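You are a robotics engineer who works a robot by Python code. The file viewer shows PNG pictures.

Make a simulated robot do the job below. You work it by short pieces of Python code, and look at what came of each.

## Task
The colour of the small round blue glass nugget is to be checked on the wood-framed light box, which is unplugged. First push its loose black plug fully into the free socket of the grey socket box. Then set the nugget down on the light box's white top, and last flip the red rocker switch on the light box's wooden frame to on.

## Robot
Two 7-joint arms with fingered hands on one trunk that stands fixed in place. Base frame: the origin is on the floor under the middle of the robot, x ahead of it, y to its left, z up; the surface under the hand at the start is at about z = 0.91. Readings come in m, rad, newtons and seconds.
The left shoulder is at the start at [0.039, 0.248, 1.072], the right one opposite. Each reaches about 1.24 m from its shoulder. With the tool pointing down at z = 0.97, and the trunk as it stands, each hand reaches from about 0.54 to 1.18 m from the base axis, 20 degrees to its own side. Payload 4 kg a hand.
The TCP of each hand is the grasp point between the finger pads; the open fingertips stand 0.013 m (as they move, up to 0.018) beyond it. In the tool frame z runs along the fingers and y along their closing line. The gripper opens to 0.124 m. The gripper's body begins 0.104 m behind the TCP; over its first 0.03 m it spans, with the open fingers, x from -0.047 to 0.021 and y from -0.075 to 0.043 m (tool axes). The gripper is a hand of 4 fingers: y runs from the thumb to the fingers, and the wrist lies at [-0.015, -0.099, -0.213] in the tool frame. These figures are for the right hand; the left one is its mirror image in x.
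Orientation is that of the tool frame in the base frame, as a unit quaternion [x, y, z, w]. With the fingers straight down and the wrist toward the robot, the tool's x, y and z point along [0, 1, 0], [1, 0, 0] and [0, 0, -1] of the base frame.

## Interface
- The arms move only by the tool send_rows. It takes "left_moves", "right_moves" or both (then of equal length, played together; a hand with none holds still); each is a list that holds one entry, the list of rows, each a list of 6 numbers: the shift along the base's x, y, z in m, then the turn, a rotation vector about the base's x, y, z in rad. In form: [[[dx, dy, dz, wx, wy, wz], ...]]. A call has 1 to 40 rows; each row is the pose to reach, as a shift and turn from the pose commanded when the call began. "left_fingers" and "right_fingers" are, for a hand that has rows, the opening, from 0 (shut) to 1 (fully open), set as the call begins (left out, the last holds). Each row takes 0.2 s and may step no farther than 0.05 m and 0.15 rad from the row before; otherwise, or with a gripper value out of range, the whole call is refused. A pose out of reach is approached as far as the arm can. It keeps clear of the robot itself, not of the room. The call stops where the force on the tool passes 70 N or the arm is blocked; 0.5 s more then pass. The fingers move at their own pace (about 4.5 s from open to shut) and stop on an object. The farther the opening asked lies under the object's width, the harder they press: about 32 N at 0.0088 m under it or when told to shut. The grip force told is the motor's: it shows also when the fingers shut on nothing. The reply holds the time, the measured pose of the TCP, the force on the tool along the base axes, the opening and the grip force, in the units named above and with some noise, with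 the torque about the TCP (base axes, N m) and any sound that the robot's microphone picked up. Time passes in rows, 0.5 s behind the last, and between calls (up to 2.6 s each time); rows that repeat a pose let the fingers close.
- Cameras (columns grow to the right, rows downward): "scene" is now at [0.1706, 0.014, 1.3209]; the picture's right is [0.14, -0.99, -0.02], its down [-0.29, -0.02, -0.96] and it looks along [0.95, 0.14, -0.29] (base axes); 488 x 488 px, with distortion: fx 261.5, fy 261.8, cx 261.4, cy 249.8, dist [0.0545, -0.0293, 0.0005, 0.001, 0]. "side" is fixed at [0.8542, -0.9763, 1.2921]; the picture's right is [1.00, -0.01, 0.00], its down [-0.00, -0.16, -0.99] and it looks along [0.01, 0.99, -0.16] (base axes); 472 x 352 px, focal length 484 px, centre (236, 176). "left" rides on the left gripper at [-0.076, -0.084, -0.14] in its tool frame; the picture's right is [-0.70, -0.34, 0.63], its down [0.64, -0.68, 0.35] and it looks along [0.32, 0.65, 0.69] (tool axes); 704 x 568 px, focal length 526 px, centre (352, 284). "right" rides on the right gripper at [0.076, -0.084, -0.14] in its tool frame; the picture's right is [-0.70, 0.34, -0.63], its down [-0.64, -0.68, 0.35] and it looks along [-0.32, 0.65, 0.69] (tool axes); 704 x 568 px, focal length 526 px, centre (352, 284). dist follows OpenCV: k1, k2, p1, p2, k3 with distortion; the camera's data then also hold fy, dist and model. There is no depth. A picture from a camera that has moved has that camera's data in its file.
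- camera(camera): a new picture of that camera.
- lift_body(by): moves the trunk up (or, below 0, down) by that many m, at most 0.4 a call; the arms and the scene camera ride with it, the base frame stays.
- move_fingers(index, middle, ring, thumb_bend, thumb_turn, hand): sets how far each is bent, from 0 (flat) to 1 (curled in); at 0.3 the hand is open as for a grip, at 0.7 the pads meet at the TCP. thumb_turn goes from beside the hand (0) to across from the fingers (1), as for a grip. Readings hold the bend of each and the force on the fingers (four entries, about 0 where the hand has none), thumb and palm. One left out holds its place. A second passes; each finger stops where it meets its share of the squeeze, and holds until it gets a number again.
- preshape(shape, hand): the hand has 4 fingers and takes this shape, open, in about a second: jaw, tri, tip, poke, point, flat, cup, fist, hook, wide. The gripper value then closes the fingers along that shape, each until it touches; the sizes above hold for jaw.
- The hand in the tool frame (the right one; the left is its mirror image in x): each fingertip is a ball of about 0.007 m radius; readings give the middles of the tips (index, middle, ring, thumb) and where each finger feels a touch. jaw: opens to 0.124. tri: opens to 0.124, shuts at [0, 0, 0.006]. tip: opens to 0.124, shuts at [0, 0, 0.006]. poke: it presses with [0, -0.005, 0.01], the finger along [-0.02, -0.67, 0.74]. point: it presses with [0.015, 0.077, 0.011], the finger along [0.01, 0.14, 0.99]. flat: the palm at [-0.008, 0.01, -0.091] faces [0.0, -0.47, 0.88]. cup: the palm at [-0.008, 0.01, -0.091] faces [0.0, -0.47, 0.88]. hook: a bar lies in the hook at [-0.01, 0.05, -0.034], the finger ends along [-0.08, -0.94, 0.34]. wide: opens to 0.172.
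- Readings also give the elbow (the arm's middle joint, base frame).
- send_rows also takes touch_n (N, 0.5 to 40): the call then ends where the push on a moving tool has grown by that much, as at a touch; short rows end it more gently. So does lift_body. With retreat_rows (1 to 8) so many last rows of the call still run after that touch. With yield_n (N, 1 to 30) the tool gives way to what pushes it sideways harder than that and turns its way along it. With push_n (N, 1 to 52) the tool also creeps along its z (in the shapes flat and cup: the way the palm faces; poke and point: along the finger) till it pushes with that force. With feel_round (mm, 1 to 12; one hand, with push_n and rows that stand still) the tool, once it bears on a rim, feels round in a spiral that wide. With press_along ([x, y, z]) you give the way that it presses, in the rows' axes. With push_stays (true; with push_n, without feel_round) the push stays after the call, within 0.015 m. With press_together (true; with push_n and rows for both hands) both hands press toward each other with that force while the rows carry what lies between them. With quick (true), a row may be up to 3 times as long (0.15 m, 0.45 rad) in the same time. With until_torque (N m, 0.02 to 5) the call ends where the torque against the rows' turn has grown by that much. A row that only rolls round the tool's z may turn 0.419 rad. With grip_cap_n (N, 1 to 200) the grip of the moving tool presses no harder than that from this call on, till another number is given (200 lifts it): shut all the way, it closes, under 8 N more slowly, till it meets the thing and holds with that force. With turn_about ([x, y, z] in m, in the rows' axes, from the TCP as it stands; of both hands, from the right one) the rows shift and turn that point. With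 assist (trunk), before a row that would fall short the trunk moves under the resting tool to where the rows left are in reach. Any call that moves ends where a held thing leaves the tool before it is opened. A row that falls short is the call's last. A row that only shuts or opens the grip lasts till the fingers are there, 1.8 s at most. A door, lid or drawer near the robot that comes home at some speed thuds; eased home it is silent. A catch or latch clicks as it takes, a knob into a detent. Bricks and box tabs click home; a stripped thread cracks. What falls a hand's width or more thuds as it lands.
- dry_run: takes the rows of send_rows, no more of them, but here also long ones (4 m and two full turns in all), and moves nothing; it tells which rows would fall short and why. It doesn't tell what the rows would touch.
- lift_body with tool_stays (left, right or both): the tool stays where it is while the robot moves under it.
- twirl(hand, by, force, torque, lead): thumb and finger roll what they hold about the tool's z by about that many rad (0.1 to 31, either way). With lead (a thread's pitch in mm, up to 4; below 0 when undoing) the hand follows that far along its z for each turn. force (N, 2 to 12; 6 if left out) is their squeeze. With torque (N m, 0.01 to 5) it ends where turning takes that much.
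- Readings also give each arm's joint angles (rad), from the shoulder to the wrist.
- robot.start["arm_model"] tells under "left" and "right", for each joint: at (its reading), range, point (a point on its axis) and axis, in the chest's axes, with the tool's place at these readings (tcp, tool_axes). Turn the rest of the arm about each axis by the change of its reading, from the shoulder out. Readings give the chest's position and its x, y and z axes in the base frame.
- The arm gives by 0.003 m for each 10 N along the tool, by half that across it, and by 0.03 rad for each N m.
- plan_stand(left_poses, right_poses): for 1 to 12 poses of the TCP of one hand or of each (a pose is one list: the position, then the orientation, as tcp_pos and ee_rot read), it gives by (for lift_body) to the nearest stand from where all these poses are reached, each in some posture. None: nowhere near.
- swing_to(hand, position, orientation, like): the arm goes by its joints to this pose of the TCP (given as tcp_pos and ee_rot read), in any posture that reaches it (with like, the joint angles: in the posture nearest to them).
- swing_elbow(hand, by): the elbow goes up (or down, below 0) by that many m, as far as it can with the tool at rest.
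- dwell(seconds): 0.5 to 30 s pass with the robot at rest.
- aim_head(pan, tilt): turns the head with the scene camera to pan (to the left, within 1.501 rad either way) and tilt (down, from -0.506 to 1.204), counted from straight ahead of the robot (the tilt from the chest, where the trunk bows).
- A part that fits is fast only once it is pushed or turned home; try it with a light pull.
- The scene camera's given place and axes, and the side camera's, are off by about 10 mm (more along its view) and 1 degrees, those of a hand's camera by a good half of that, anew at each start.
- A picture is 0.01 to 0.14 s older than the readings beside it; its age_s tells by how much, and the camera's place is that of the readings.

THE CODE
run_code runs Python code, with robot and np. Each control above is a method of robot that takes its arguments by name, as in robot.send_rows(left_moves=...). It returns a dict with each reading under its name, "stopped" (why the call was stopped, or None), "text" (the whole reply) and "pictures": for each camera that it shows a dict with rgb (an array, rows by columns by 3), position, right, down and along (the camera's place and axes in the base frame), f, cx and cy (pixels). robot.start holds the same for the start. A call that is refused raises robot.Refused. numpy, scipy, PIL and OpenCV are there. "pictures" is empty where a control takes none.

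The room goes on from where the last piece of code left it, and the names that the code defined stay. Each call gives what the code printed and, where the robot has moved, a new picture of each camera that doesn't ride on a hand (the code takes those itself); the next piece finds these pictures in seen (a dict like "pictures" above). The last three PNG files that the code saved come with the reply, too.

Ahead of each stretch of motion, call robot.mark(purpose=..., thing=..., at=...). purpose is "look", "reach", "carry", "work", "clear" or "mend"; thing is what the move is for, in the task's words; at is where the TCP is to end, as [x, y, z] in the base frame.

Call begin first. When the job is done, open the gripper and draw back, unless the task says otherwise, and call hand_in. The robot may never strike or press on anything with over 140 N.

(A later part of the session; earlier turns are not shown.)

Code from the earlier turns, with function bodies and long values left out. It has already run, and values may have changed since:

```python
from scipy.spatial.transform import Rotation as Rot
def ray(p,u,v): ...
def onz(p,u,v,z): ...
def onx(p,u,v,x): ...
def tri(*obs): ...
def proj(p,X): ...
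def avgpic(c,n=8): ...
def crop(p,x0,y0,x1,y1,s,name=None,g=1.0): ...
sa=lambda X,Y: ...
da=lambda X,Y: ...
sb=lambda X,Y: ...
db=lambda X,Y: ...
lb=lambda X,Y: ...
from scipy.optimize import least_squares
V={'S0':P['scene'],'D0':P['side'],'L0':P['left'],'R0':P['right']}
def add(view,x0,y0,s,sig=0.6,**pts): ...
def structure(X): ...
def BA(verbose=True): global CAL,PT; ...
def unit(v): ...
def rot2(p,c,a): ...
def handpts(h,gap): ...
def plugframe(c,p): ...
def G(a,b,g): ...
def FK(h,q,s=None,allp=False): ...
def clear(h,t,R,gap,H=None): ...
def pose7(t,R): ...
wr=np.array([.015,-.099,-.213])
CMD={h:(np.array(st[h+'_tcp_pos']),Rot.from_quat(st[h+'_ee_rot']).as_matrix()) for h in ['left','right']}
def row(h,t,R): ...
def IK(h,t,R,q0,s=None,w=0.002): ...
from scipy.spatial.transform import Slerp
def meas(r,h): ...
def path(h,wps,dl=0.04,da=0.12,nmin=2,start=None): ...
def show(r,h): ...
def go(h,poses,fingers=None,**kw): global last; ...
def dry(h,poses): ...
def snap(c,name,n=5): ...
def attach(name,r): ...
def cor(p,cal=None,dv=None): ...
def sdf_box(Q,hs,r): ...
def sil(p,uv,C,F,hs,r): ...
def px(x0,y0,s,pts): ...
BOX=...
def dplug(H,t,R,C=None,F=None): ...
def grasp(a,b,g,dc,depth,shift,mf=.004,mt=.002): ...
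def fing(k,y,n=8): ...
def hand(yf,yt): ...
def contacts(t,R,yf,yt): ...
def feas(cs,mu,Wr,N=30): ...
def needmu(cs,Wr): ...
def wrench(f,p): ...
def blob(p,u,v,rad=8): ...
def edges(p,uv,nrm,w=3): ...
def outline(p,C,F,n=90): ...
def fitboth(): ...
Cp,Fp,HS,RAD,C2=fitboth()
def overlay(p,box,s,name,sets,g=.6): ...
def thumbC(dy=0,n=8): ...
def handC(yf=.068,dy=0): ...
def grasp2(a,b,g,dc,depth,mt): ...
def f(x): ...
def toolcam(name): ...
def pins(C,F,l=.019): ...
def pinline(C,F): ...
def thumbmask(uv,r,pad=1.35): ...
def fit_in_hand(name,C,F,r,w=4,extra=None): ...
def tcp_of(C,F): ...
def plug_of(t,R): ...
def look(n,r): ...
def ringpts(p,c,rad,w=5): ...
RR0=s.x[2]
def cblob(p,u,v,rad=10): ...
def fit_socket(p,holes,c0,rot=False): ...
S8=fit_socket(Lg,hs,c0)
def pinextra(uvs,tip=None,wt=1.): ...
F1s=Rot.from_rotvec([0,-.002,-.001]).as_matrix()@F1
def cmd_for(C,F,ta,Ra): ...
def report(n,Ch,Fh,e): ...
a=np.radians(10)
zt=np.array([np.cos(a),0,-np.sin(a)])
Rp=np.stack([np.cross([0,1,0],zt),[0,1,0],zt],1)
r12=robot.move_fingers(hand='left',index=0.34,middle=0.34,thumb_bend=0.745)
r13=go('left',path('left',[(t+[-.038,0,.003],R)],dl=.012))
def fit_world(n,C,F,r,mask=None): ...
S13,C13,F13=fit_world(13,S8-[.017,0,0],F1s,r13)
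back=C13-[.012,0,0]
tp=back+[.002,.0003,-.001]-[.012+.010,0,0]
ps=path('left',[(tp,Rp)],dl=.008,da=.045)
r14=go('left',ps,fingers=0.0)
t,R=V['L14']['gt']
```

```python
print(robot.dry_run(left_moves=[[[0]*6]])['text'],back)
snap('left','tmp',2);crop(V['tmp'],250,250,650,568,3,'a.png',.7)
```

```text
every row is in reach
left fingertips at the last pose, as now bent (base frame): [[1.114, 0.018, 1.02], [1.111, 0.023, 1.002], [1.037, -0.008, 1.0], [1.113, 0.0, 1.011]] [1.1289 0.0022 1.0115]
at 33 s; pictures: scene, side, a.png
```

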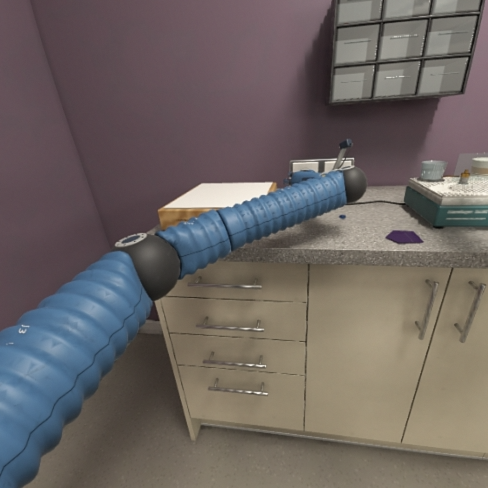

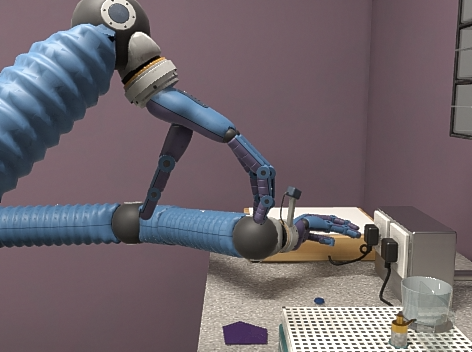

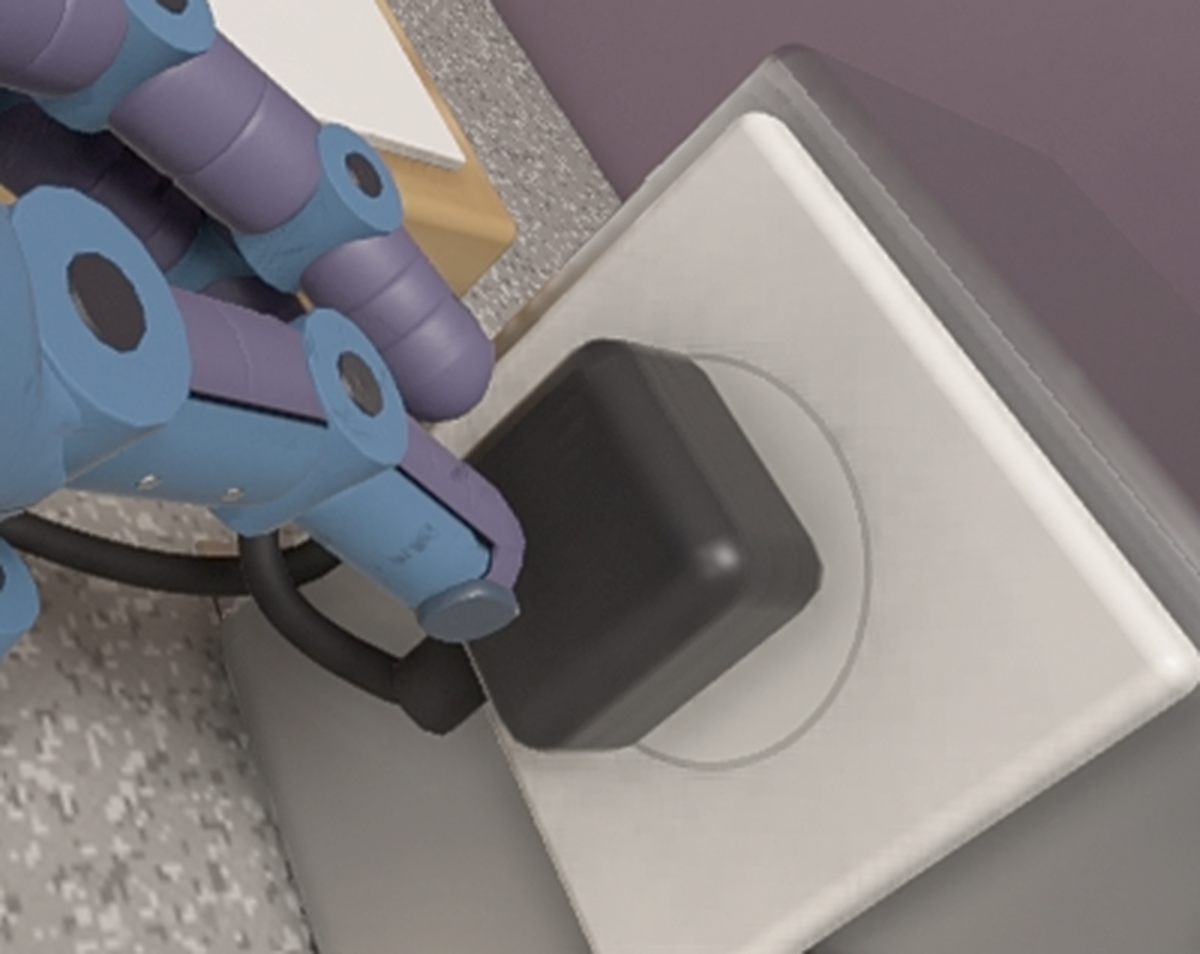

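```python
t,R=CMD['left']
xs=list(np.linspace(.001,.007,8))+list(np.arange(.0095,.0296,.0025))
r15=go('left',[(t+[x,0,-.0008*min(1,x/.007)],R) for x in xs],fingers=0.0,touch_n=40)
look(15,r15);crop(V['L15'],200,150,704,568,3,'a.png',.7);crop(V['D15'],320,205,410,285,13,'b.png',.7)
t,R=V['L15']['gt'];print(np.array(r15['left_fingertips'])@R.T+t-back)
```

```text
t 36.5 stopped: None
   tcp_pos [1.1249, 0.0032, 1.0119]
   ee_rot [0.0, 0.766, 0.003, 0.643]
   wrist_force [-37.1, 4.9, -5.4]
   moment [0.04, -0.01, -0.02]
   grip_width 0.0
   gripper_force 31.9
   bend [0.73, 0.7, 0.99, 0.73, 1.0]
   finger forces [0.0, 0.0, 0.1, 0.0, 0.0, 0.0]
   fingertips [[-0.0074, -0.0038, 0.0018], [0.0091, 0.0071, 0.0039], [0.0246, -0.0093, -0.0745], [0.0011, 0.003, 0.0056]]
   joint angles [1.862, 0.089, -1.398, 1.005, 0.049, -1.588, 2.887]
   elbow [0.5869, 0.2587, 0.9692]
  > left joints allow a turn about the tool's z of: [6.283, -1.047]
  > heard: snap
   err [-0.0135  0.0007  0.0022] [ 0.0046 -0.0004  0.0039]
cam-based tcp - cmd [-0.0145 -0.0005  0.0023] [0.0016 0.0006 0.0034]
[[-0.002  -0.004   0.0074]
 [-0.0028  0.0069 -0.0092]
 [-0.0827 -0.0098 -0.0108]
 [ 0.0003  0.0028 -0.0016]]
at 36 s; pictures: scene, side, a.png, b.png
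```

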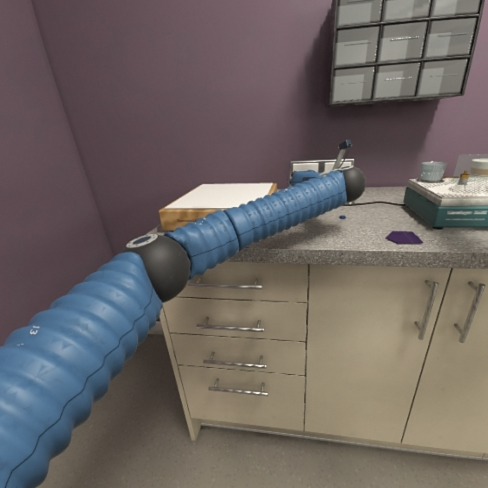

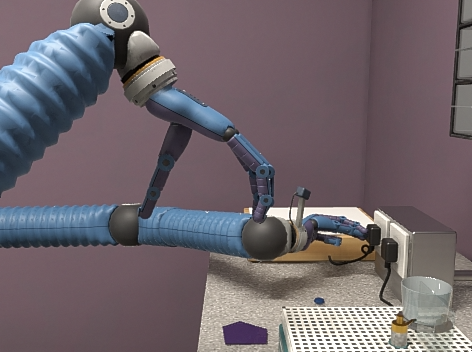

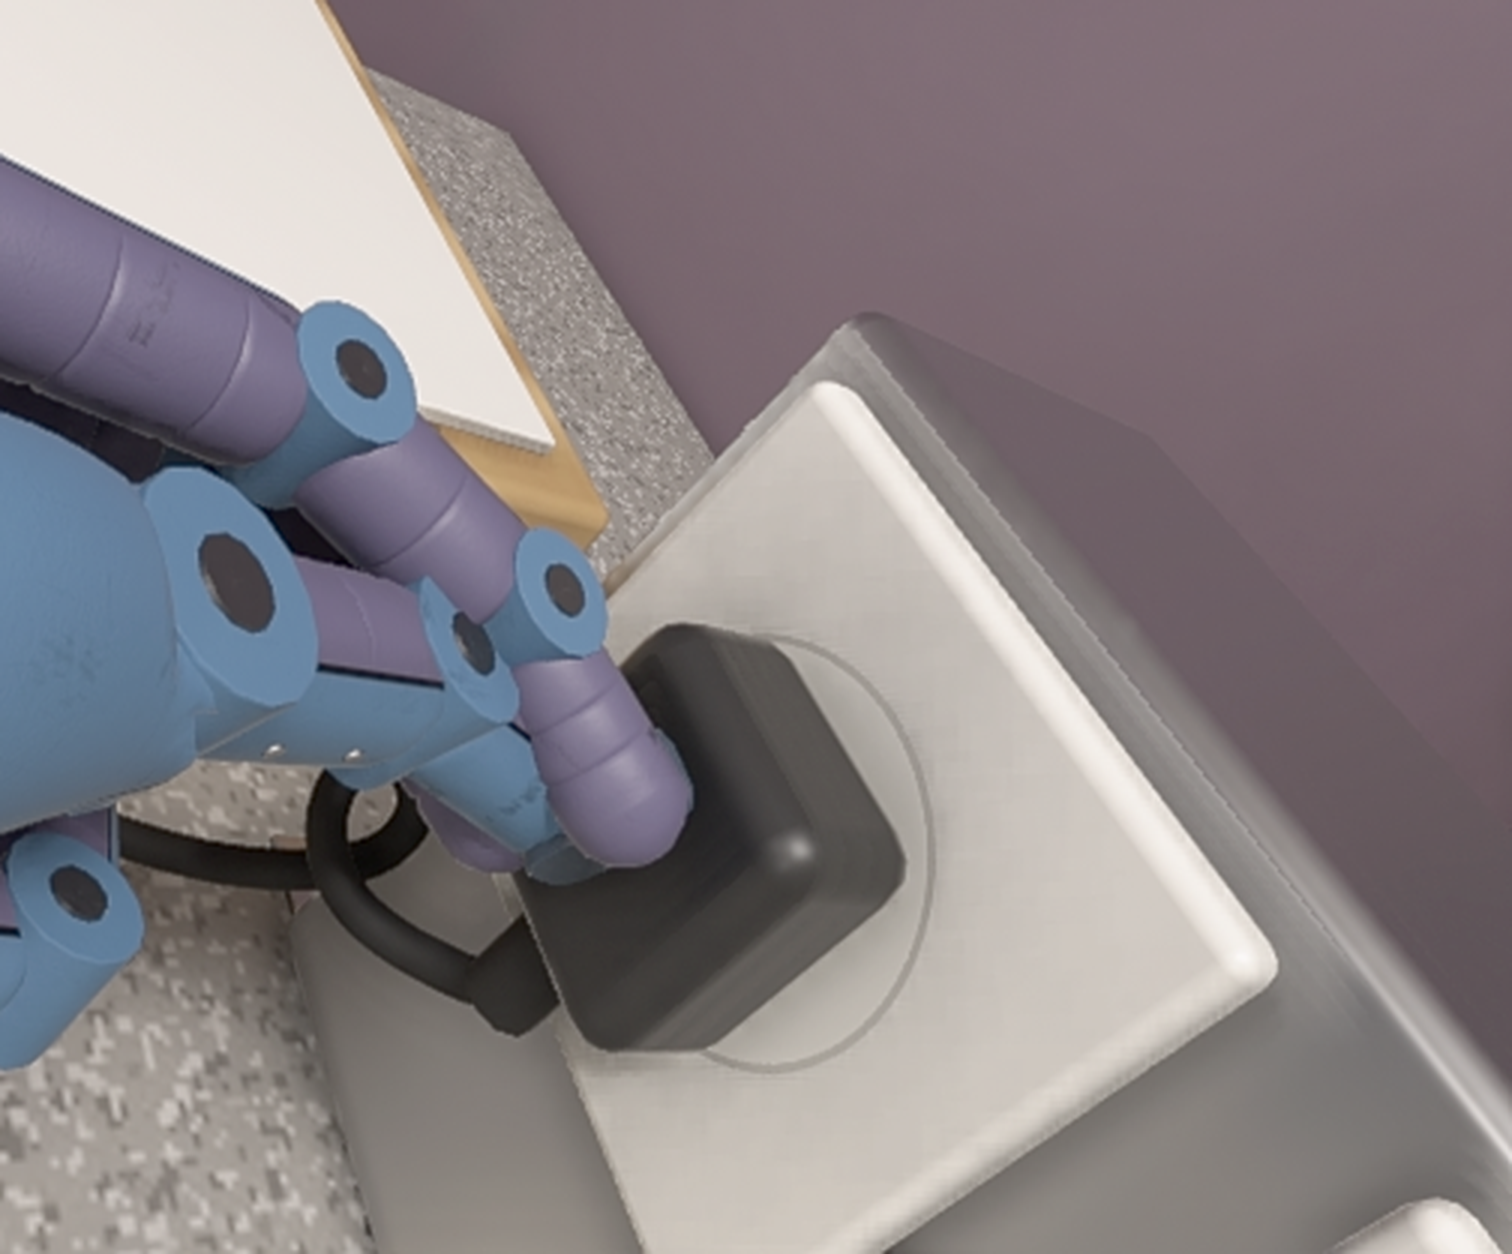

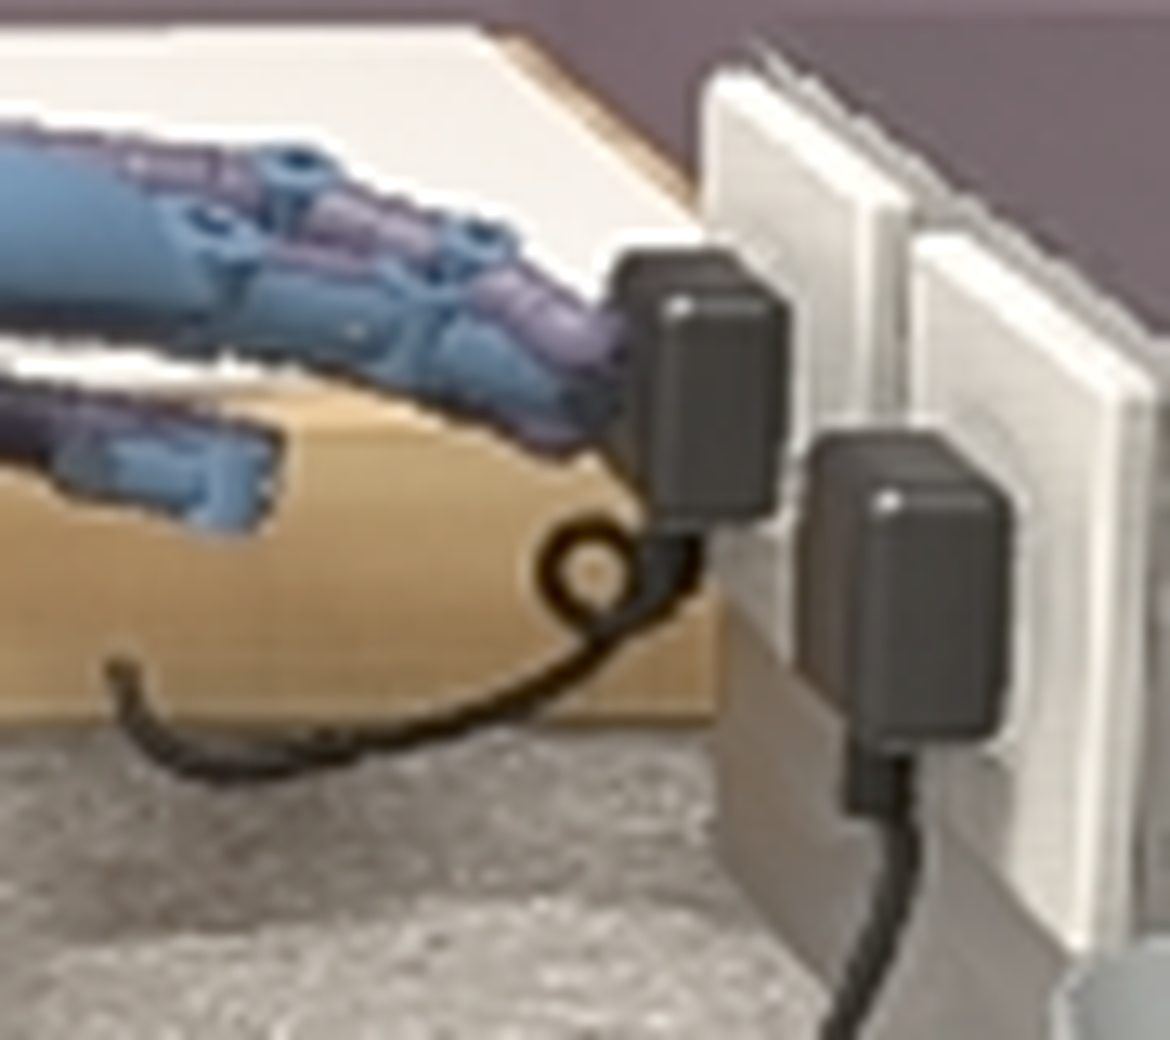

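```python
S15,C15,F15=fit_world(15,C13+[.004,0,0],F1s,r15,mask=lambda o:(o[:,0]<412)&(o[:,1]<450)|((o[:,0]<390)&(o[:,1]<490)))
BOX['plug1']=([1.115,-.018,.96],[1.16,.04,1.031])
NUG=PT['nug'].copy()
print(tri((cor(V['D0']),220+496/5,180+604/5),(cor(V['S1']),*cblob(V['S1'],343,216,5))))
def downR(yaw,b=0):
    y=np.array([np.cos(np.radians(yaw)),np.sin(np.radians(yaw)),0]);z=np.array([0,0,-1.])
    return np.stack([np.cross(y,z),y,z],1)@Rot.from_euler('x',-b,degrees=True).as_matrix()
Rn=downR(-10,-2);GP=np.array([-.001,.023,.0055])
tn=np.array([NUG[0],NUG[1],.9165])-Rn@GP
t,R=CMD['left'];sl=Slerp([0,1],Rot.from_matrix([R,Rn]))
ps=path('left',[(t+[-.05,0,.003],R),(np.array([1.045,-.045,1.005]),sl(.5).as_matrix()),(tn+[0,0,.04],Rn)],dl=.02,da=.13);ps.append(ps[-1])
Hn=hand(.045,-.045)
for t,R in ps:
    c=clear('left',t,R,0,Hn);k=min(c,key=lambda k:c[k][0]);print(t,k,c[k],t+R@wr)
dry('left',ps+[(tn,Rn)])
```

```text
socket 35 [1.1565 0.0019 1.0107] [-0.  0. -0.] 0.08578466439798006
socket [1.1568 0.0021 1.0106] gap mm -0.26051311633716706 tilt [0.0685 0.4398 0.202 ] res 0.12442100269475441 91 36
(array([ 1.017 , -0.111 ,  0.9132]), [0.0001, 0.0001])
[1.1305 0.0025 1.0103] plug1 (0.5, 23) [ 0.9181 -0.0965  1.0325]
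[1.1147 0.0025 1.0114] plug1 (0.5, 23) [ 0.9024 -0.0965  1.0336]
[1.0949 0.0025 1.0125] plug1 (8.5, 23) [ 0.8825 -0.0965  1.0348]
[1.0841 0.0022 1.0127] plug1 (16.2, 23) [ 0.8685 -0.0886  1.0381]
[ 1.0766 -0.0001  1.0124] plug1 (18.3, 23) [ 0.8556 -0.0738  1.0456]
[ 1.0706 -0.0044  1.0119] plug1 (19.8, 23) [ 0.8462 -0.0612  1.0544]
[ 1.0657 -0.0103  1.0111] plug1 (20.4, 23) [ 0.84   -0.0507  1.0642]
[ 1.0615 -0.0171  1.0101] plug1 (20.4, 23) [ 0.8366 -0.042   1.075 ]
[ 1.0575 -0.0247  1.009 ] plug1 (20.5, 23) [ 0.8356 -0.035   1.0866]
[ 1.0535 -0.0324  1.0076] plug1 (20.9, 23) [ 0.8365 -0.0294  1.0987]
[ 1.049  -0.0398  1.0062] plug1 (22.2, 23) [ 0.8389 -0.0251  1.1113]
[ 1.0436 -0.0466  1.0046] plug1 (23.8, 39) [ 0.8423 -0.0219  1.124 ]
[ 1.0379 -0.0533  1.0021] plug1 (24.2, 39) [ 0.847  -0.0204  1.1359]
[ 1.032  -0.0602  0.9987] plug1 (25.6, 39) [ 0.8532 -0.0211  1.1466]
[ 1.026  -0.0674  0.9942] plug1 (30.6, 36) [ 0.8605 -0.0243  1.1559]
[ 1.0199 -0.0748  0.989 ] plug1 (36.7, 33) [ 0.8688 -0.0298  1.1637]
[ 1.0138 -0.0824  0.9832] plug1 (45.9, 31) [ 0.8779 -0.0377  1.1701]
[ 1.0074 -0.0902  0.9767] table (49.9, 71) [ 0.8874 -0.0481  1.1748]
[ 1.001  -0.0983  0.9699] table (45.9, 71) [ 0.8973 -0.0608  1.1778]
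[ 0.9967 -0.1037  0.9652] table (42.5, 47) [ 0.9038 -0.0706  1.1789]
[ 0.9945 -0.1065  0.9628] table (39.2, 47) [ 0.907  -0.0758  1.1791]
[ 0.9945 -0.1065  0.9628] table (39.2, 47) [ 0.907  -0.0758  1.1791]
23 every row is in reach
at 36 s; pictures: scene, side
```

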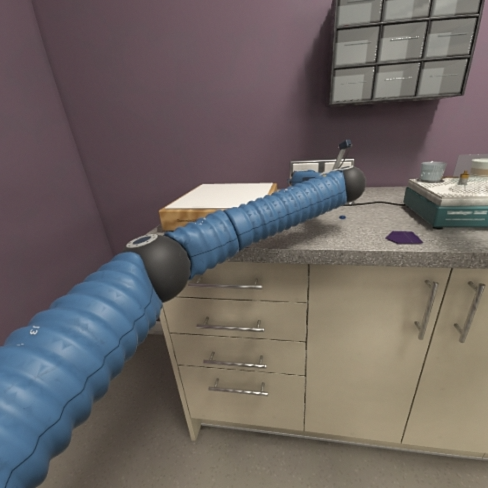

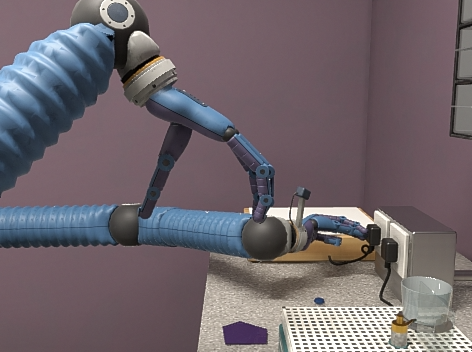

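```python
t,R=CMD['left'];t1=t+[-.045,0,.003]
robot.mark(purpose='clear',thing='loose black plug',at=[float(x) for x in t1])
r16=go('left',path('left',[(t1,R)],dl=.022))
robot.mark(purpose='reach',thing='blue glass nugget',at=[float(x) for x in tn])
r16=robot.move_fingers(hand='left',index=0.455,middle=0.46,thumb_bend=0.735);show(r16,'left')
look(16,r16);fit_world(16,C15,F1s,r16)
ps=path('left',[(np.array([1.043,-.045,1.005]),sl(.5).as_matrix()),(tn+[0,0,.035],Rn)],dl=.02,da=.13);ps.append(ps[-1])
print([min(v[0] for v in clear('left',t,R,0,handC(.045,-.005)).values()) for t,R in ps]);dry('left',ps)
r17=go('left',ps)
look(17,r17);Lg=cor(V['L17']['g'])
overlay(Lg,(0,0,704,568),2,'a.png',[(proj(Lg,NUG),(255,0,0))],.8);crop(V['D17'],270,200,410,320,9,'b.png',.8)
```

```text
t 38.0 stopped: None
   tcp_pos [1.0916, 0.0015, 1.0153]
   ee_rot [-0.001, 0.766, 0.002, 0.643]
   wrist_force [1.1, 0.6, -0.4]
   moment [-0.01, -0.03, -0.01]
   grip_width 0.0
   gripper_force 11.7
   bend [0.72, 0.69, 0.95, 0.72, 1.0]
   finger forces [0.0, 0.1, 0.1, 0.0, 0.0, 0.0]
   fingertips [[-0.0081, -0.001, 0.0026], [0.0103, 0.0078, 0.0061], [0.024, -0.011, -0.067], [0.0006, 0.0031, 0.005]]
   joint angles [1.859, 0.141, -1.396, 1.148, 0.051, -1.679, 2.89]
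   elbow [0.5862, 0.2891, 0.9731]
  > left joints allow a turn about the tool's z of: [6.283, -1.047]
   err [-0.0018 -0.001   0.0026] [ 0.0018 -0.0004  0.0041]
t 39.7 stopped: None
   tcp_pos [1.0917, 0.0017, 1.0151]
   ee_rot [-0.002, 0.766, 0.002, 0.643]
   wrist_force [0.1, 0.3, 0.3]
   moment [-0.03, -0.01, 0.01]
   grip_width 0.0277
   gripper_force 0.1
   bend [0.48, 0.46, 0.95, 0.73, 1.0]
   finger forces [0.0, 0.0, 0.0, 0.0, 0.1, 0.1]
   fingertips [[-0.008, 0.0414, 0.0057], [0.0092, 0.0441, 0.0049], [0.024, -0.011, -0.067], [-0.0002, 0.0005, 0.0061]]
   joint angles [1.859, 0.141, -1.396, 1.148, 0.051, -1.679, 2.89]
   elbow [0.5862, 0.2891, 0.9731]
cam-based tcp - cmd [-0.001  -0.      0.0017] [ 0.0021 -0.0006  0.0022]
socket 34 [1.1573 0.0023 1.0107] [-0. -0. -0.] 0.11787549764568662
socket [1.1578 0.0025 1.0106] gap mm -0.22411410865351827 tilt [ 0.565  -1.7654  0.7122] res 0.14586710719705762 124 35
[9.2, 9.9, 11.5, 13.2, 15.0, 16.9, 19.2, 21.6, 24.6, 27.0, 27.7, 29.9, 34.4, 39.6, 48.8, 49.9, 42.1, 36.7, 34.0, 34.0]
20 every row is in reach
t 44.2 stopped: None
   tcp_pos [0.9934, -0.106, 0.96]
   ee_rot [0.766, 0.642, -0.01, -0.012]
   wrist_force [-0.4, -0.1, 0.1]
   moment [0.0, -0.02, 0.01]
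   grip_width 0.0317
   gripper_force 0.1
   bend [0.45, 0.46, 0.95, 0.73, 1.0]
   finger forces [0.0, 0.0, 0.0, 0.0, 0.0, 0.0]
   fingertips [[-0.0078, 0.046, 0.0051], [0.0092, 0.0441, 0.0049], [0.024, -0.011, -0.067], [-0.0002, 0.0005, 0.0061]]
   joint angles [2.058, 0.11, -1.449, 0.983, 1.257, -1.328, 0.723]
   elbow [0.5751, 0.2672, 1.0691]
  > left joints allow a turn about the tool's z of: [1.396, -1.222]
   err [-0.0011  0.0005  0.0022] [-0.0005 -0.0036 -0.0012]
cam-based tcp - cmd [-0.003  -0.0003  0.0015] [ 0.0005 -0.0013  0.0002]
at 44 s; pictures: scene, side, a.png, b.png
```

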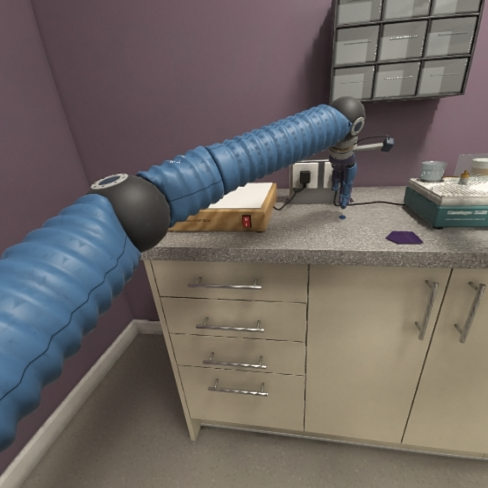

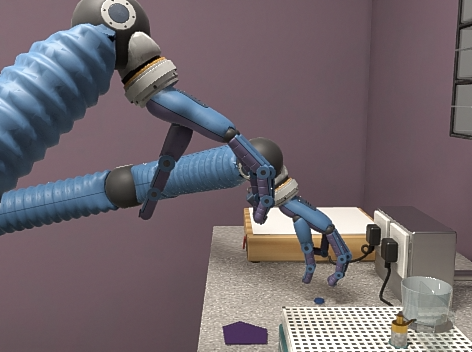

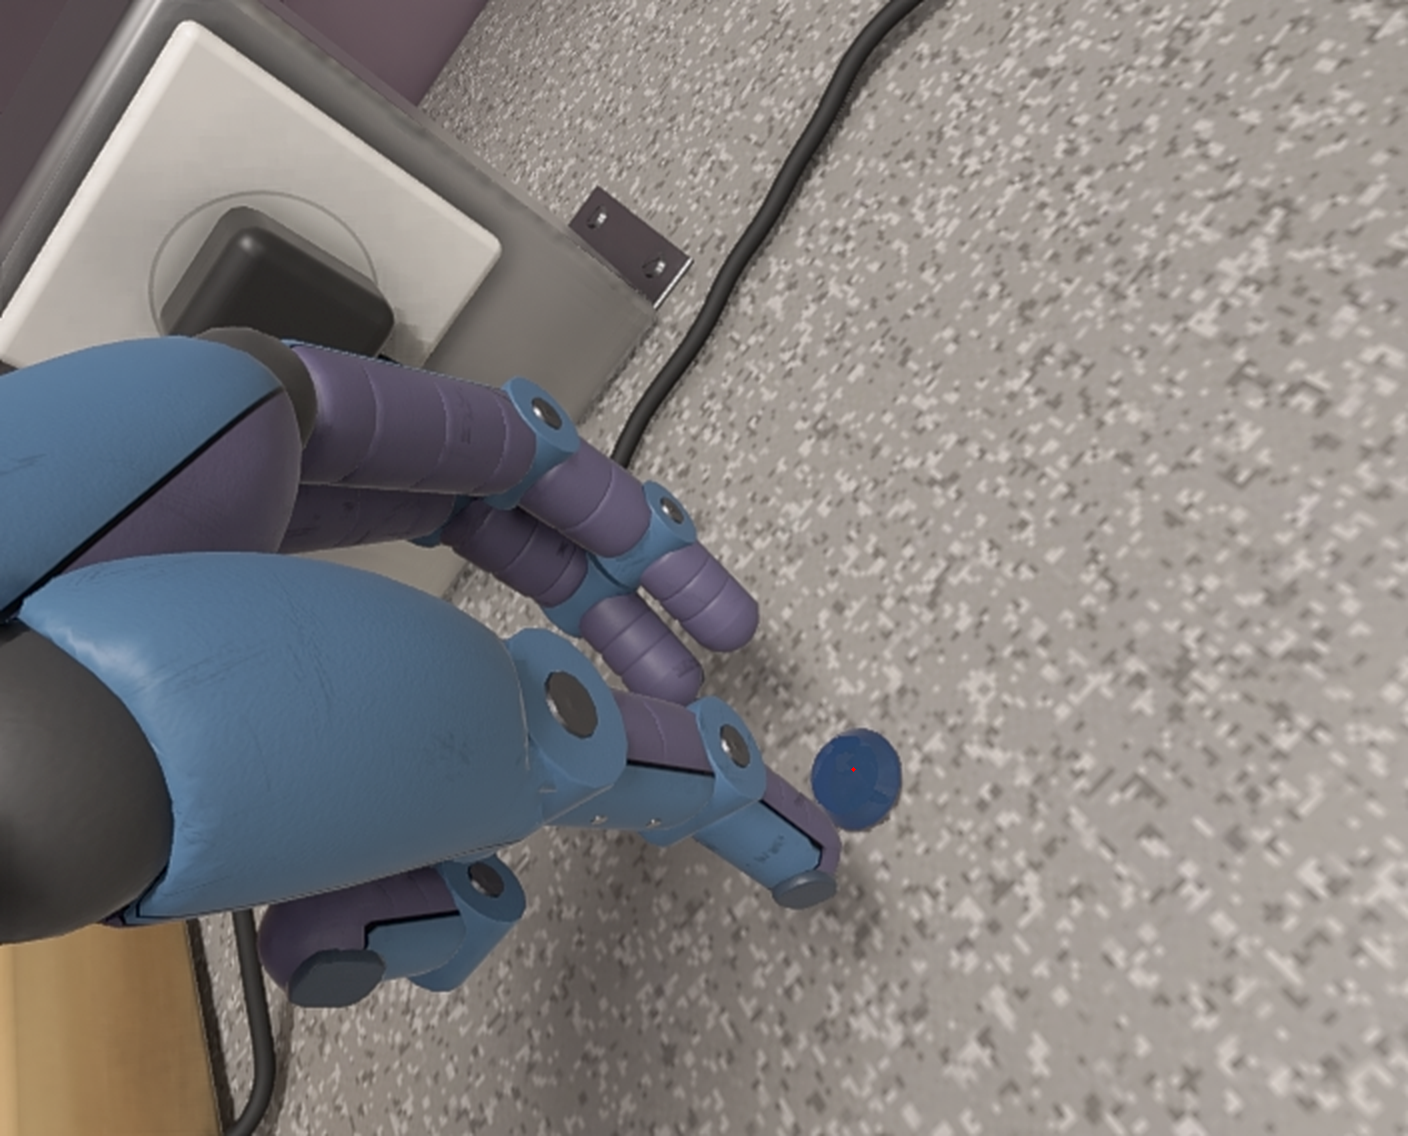

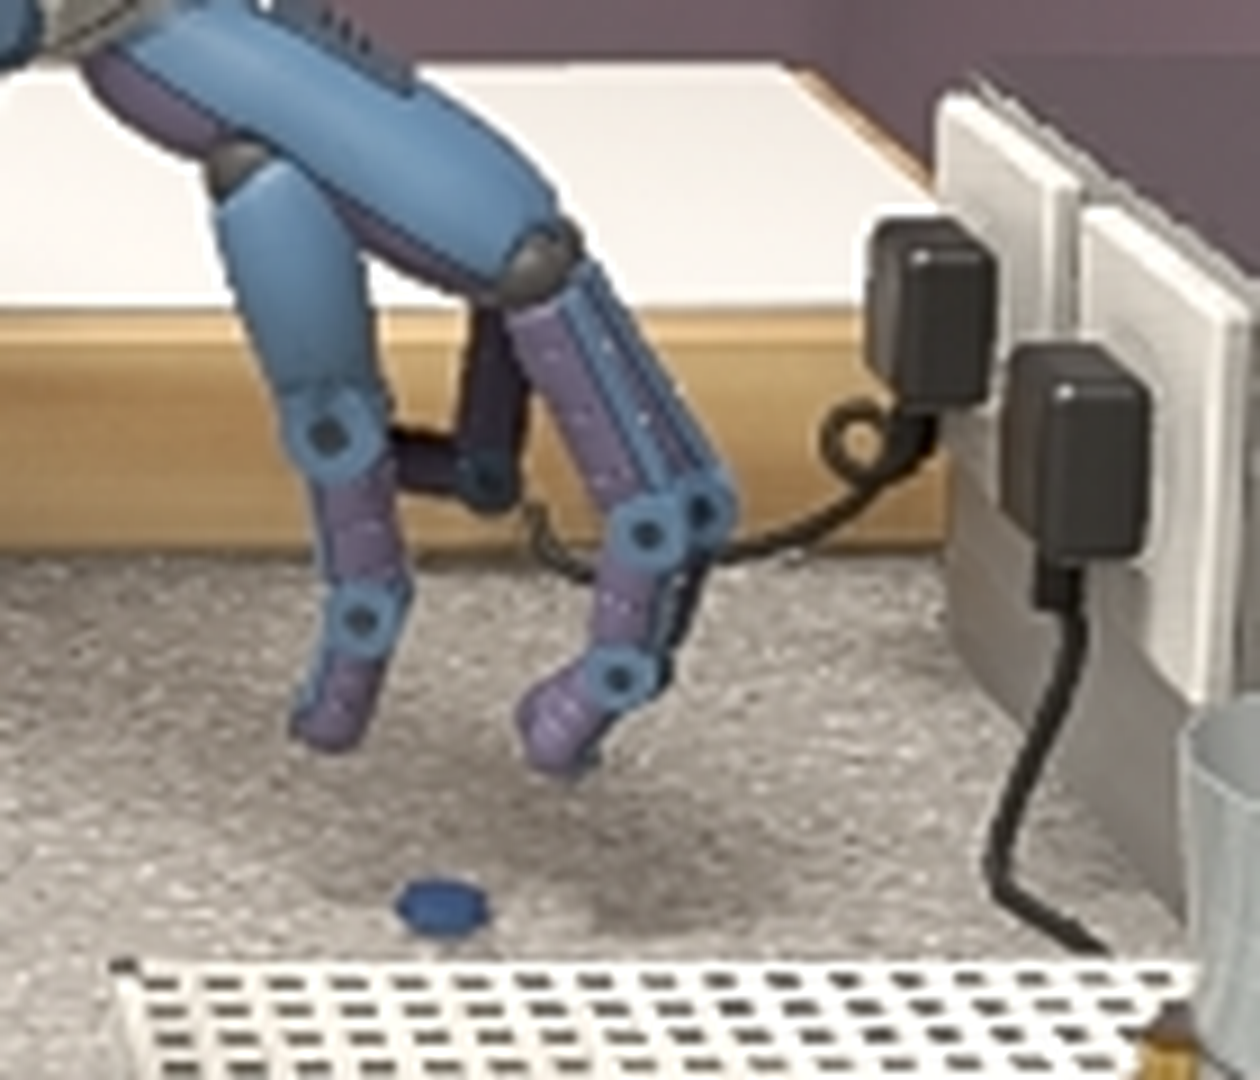

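```python
crop(Lg,395,355,465,425,14,'a.png',.7);crop(V['D17'],305,290,335,312,30,'b.png',.8)
def bluemask(p,box):
    a=p['rgb'].astype(float);m=((a[...,2]-a[...,0])>30)&(a[...,0]<70);k=np.zeros_like(m);k[box[1]:box[3],box[0]:box[2]]=1;return m&k
m=bluemask(Lg,(404,360,455,417));yy,xx=np.nonzero(m);u,v=xx.mean()+.5,yy.mean()+.5;ev=np.linalg.eigvalsh(np.cov(xx,yy));print(u,v,4*np.sqrt(ev))
D=cor(V['D17']);X,e=tri((Lg,u,v),(D,270+443/9,200+907/9));print(X,e,onz(Lg,u,v,.9135),'size',4*np.sqrt(ev)*((X-Lg['position'])@Lg['along'])/Lg['f'])
ta,Ra=V['L17']['gt'];tips=np.array(r17['left_fingertips'])@Ra.T+ta;print(tips,(proj(D,tips)-[270,200])*9)
print('p2BR',proj(Lg,PT['p2BR'])*2,'p2TR',proj(Lg,PT['p2TR'])*2)
```

```text
428.1996173469388 389.36607142857144 [42.9673 46.649 ]
[ 1.0165 -0.1102  0.9124] [0.0008, 0.0008] [ 1.015  -0.1107  0.9135] size [0.0178 0.0193]
[[ 1.0353 -0.1224  0.9527]
 [ 1.0364 -0.1053  0.9529]
 [ 0.9871 -0.0817  1.0267]
 [ 0.9918 -0.107   0.9532]] [[546.8195 748.1655]
 [535.5072 716.009 ]
 [291.4266 344.6373]
 [324.3252 718.9137]]
p2BR [[508.1316 239.3255]] p2TR [[195.7152  13.2623]]
at 44 s; pictures: a.png, b.png
```

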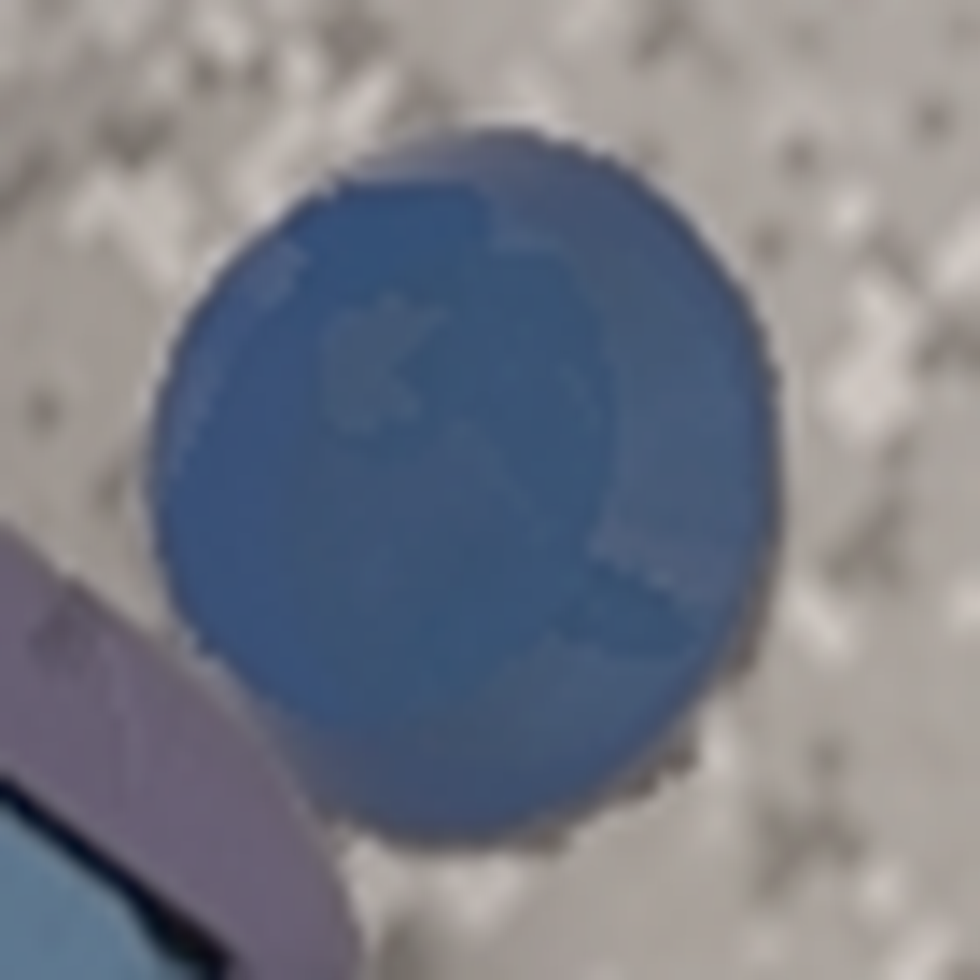

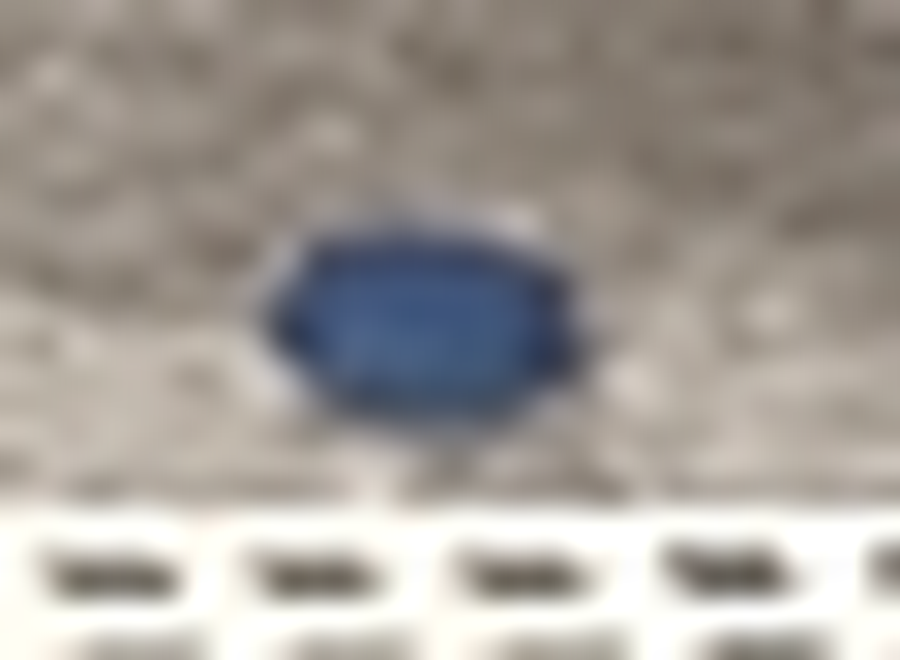

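```python
NUG=np.array([1.0158,-.1104,.913]);GP=np.array([-.0005,.0245,.0055])
d=NUG-(ta+Ra@GP);print(d);t,R=CMD['left'];t1=t+[d[0],d[1],-.034]
ps=path('left',[(t1,R)],dl=.006)[:-1]
ps=ps+[(t1-[0,0,z],R) for z in np.arange(0,.0081,.001)];ps.append((ps[-1][0]+[0,0,.001],R))
r18=go('left',ps,touch_n=2.5,retreat_rows=1)
look(18,r18);Lg=cor(V['L18']['g']);ta,Ra=V['L18']['gt'];print(np.array(r18['left_fingertips'])@Ra.T+ta)
overlay(Lg,(280,260,480,470),5,'a.png',[(proj(Lg,NUG),(255,0,0))],.8);crop(V['D18'],290,260,355,315,16,'b.png',.8)
```

```text
[ 0.0004  0.0011 -0.04  ]
t 47.7 stopped: None
   tcp_pos [0.9932, -0.1039, 0.9233]
   ee_rot [0.766, 0.642, -0.01, -0.012]
   wrist_force [0.2, 0.1, -0.6]
   moment [0.04, -0.02, 0.03]
   grip_width 0.0316
   gripper_force 0.4
   bend [0.45, 0.46, 0.95, 0.73, 1.0]
   finger forces [0.0, 0.4, 0.0, 0.0, 0.0, 0.1]
   fingertips [[-0.0082, 0.0458, 0.004], [0.009, 0.0447, 0.0055], [0.024, -0.011, -0.067], [-0.0002, 0.0005, 0.0061]]
   joint angles [2.018, 0.127, -1.452, 1.019, 1.223, -1.307, 0.75]
   elbow [0.5781, 0.2782, 1.0516]
  > left_touch: [-, [0.0132, 0.0438, 0.0126], -, -]
  > left joints allow a turn about the tool's z of: [1.396, -1.222]
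  > a touch in row 12; it went on from row 17
   err [-0.0018  0.0015  0.0065] [-0.0005 -0.0036 -0.0012]
cam-based tcp - cmd [-0.0025 -0.0006  0.0069] [-0.0014 -0.0039  0.0008]
[[ 1.036  -0.122   0.9183]
 [ 1.0379 -0.1049  0.9168]
 [ 0.9878 -0.0808  0.991 ]
 [ 0.9927 -0.1063  0.9176]]
at 48 s; pictures: scene, side, a.png, b.png
```

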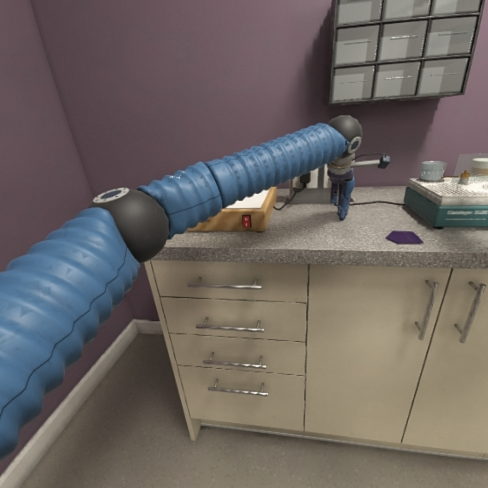

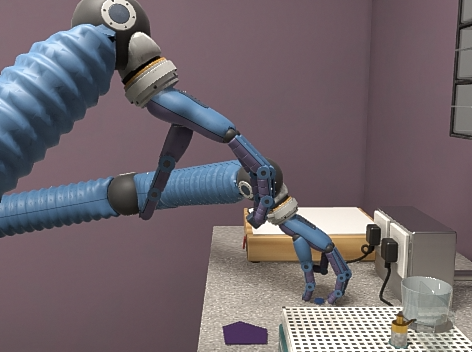

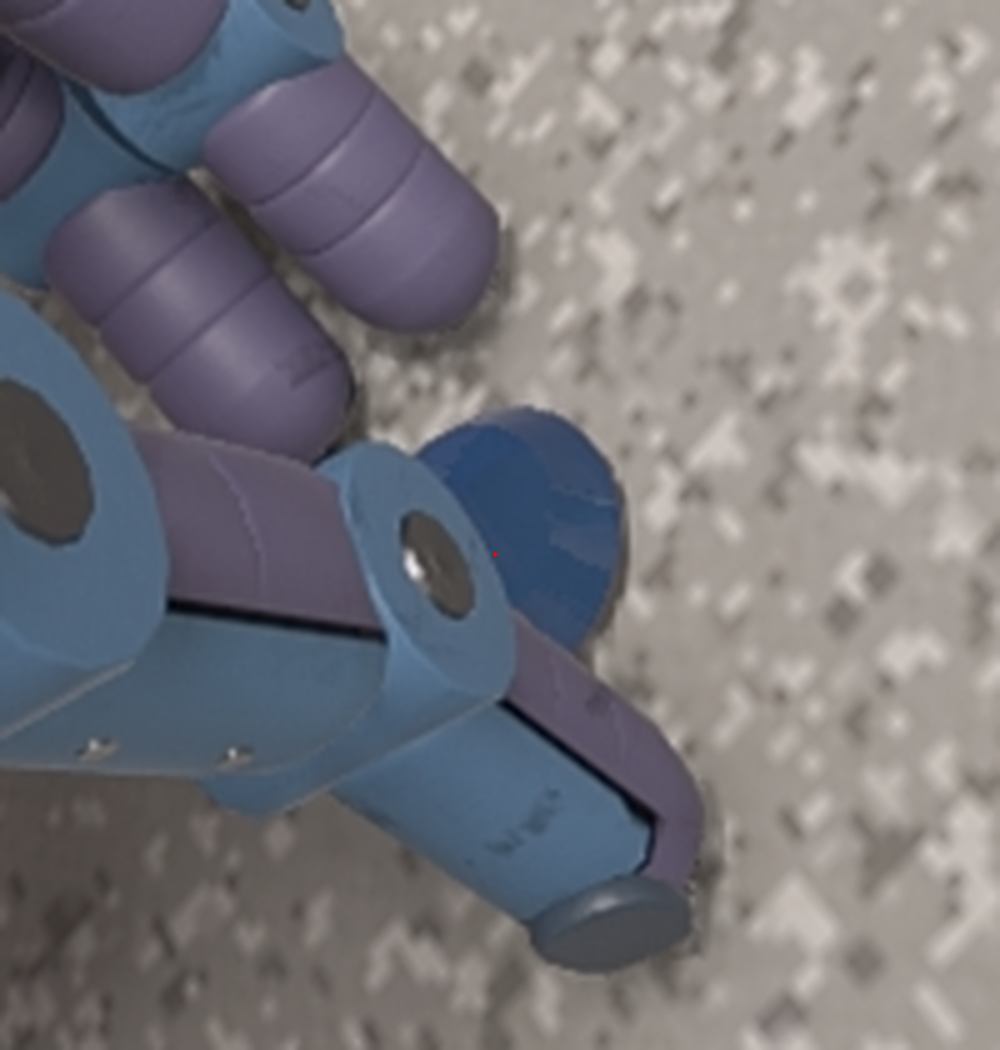

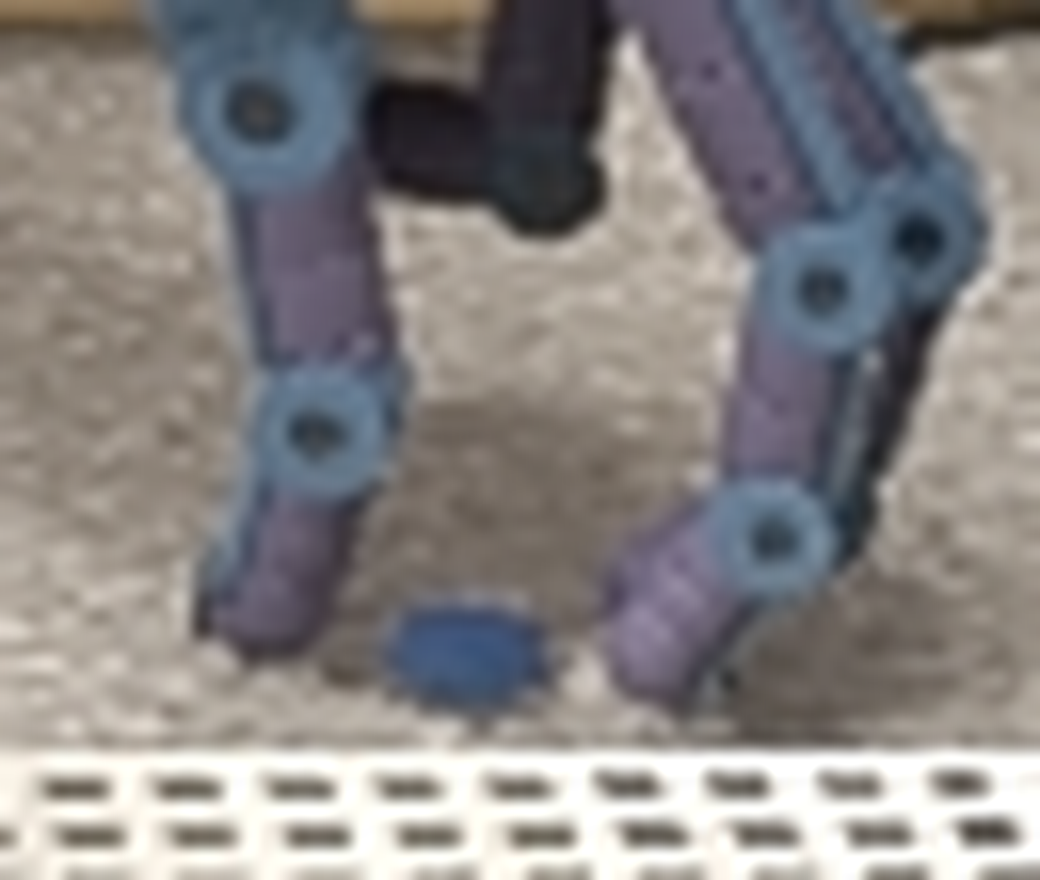

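```python
CMD['left']=(np.array([t1[0],t1[1],.922]),R)
r19=robot.move_fingers(hand='left',index=0.52,middle=0.525,thumb_bend=0.78);show(r19,'left')
look(19,r19);Lg=cor(V['L19']['g']);ta,Ra=V['L19']['gt'];print(np.array(r19['left_fingertips'])@Ra.T+ta)
overlay(Lg,(280,260,480,470),5,'a.png',[(proj(Lg,NUG),(255,0,0))],.8);crop(V['D19'],290,260,355,315,16,'b.png',.8)
```

```text
t 48.9 stopped: None
   tcp_pos [0.9931, -0.1055, 0.9257]
   ee_rot [0.766, 0.642, -0.01, -0.012]
   wrist_force [-0.7, 0.5, 1.8]
   moment [-0.03, -0.04, 0.01]
   grip_width 0.0089
   gripper_force 6.0
   bend [0.51, 0.52, 0.95, 0.78, 1.0]
   finger forces [5.0, 0.9, 0.0, 0.1, 5.7, 0.0]
   fingertips [[-0.0086, 0.036, 0.0049], [0.0104, 0.0352, 0.0053], [0.024, -0.011, -0.067], [-0.002, 0.0123, 0.0047]]
   joint angles [2.018, 0.127, -1.452, 1.019, 1.223, -1.307, 0.749]
   elbow [0.5781, 0.2782, 1.0516]
  > left_touch: [[-0.006, 0.0322, 0.0066], [0.0058, 0.0313, 0.008], -, [-0.0019, 0.0164, 0.0068]]
cam-based tcp - cmd [-0.0031 -0.0001  0.0028] [-0.0009 -0.0026 -0.0013]
[[ 1.0256 -0.1203  0.9188]
 [ 1.0281 -0.1014  0.9184]
 [ 0.9873 -0.0803  0.9921]
 [ 1.0034 -0.1096  0.9197]]
at 49 s; pictures: scene, side, a.png, b.png
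```

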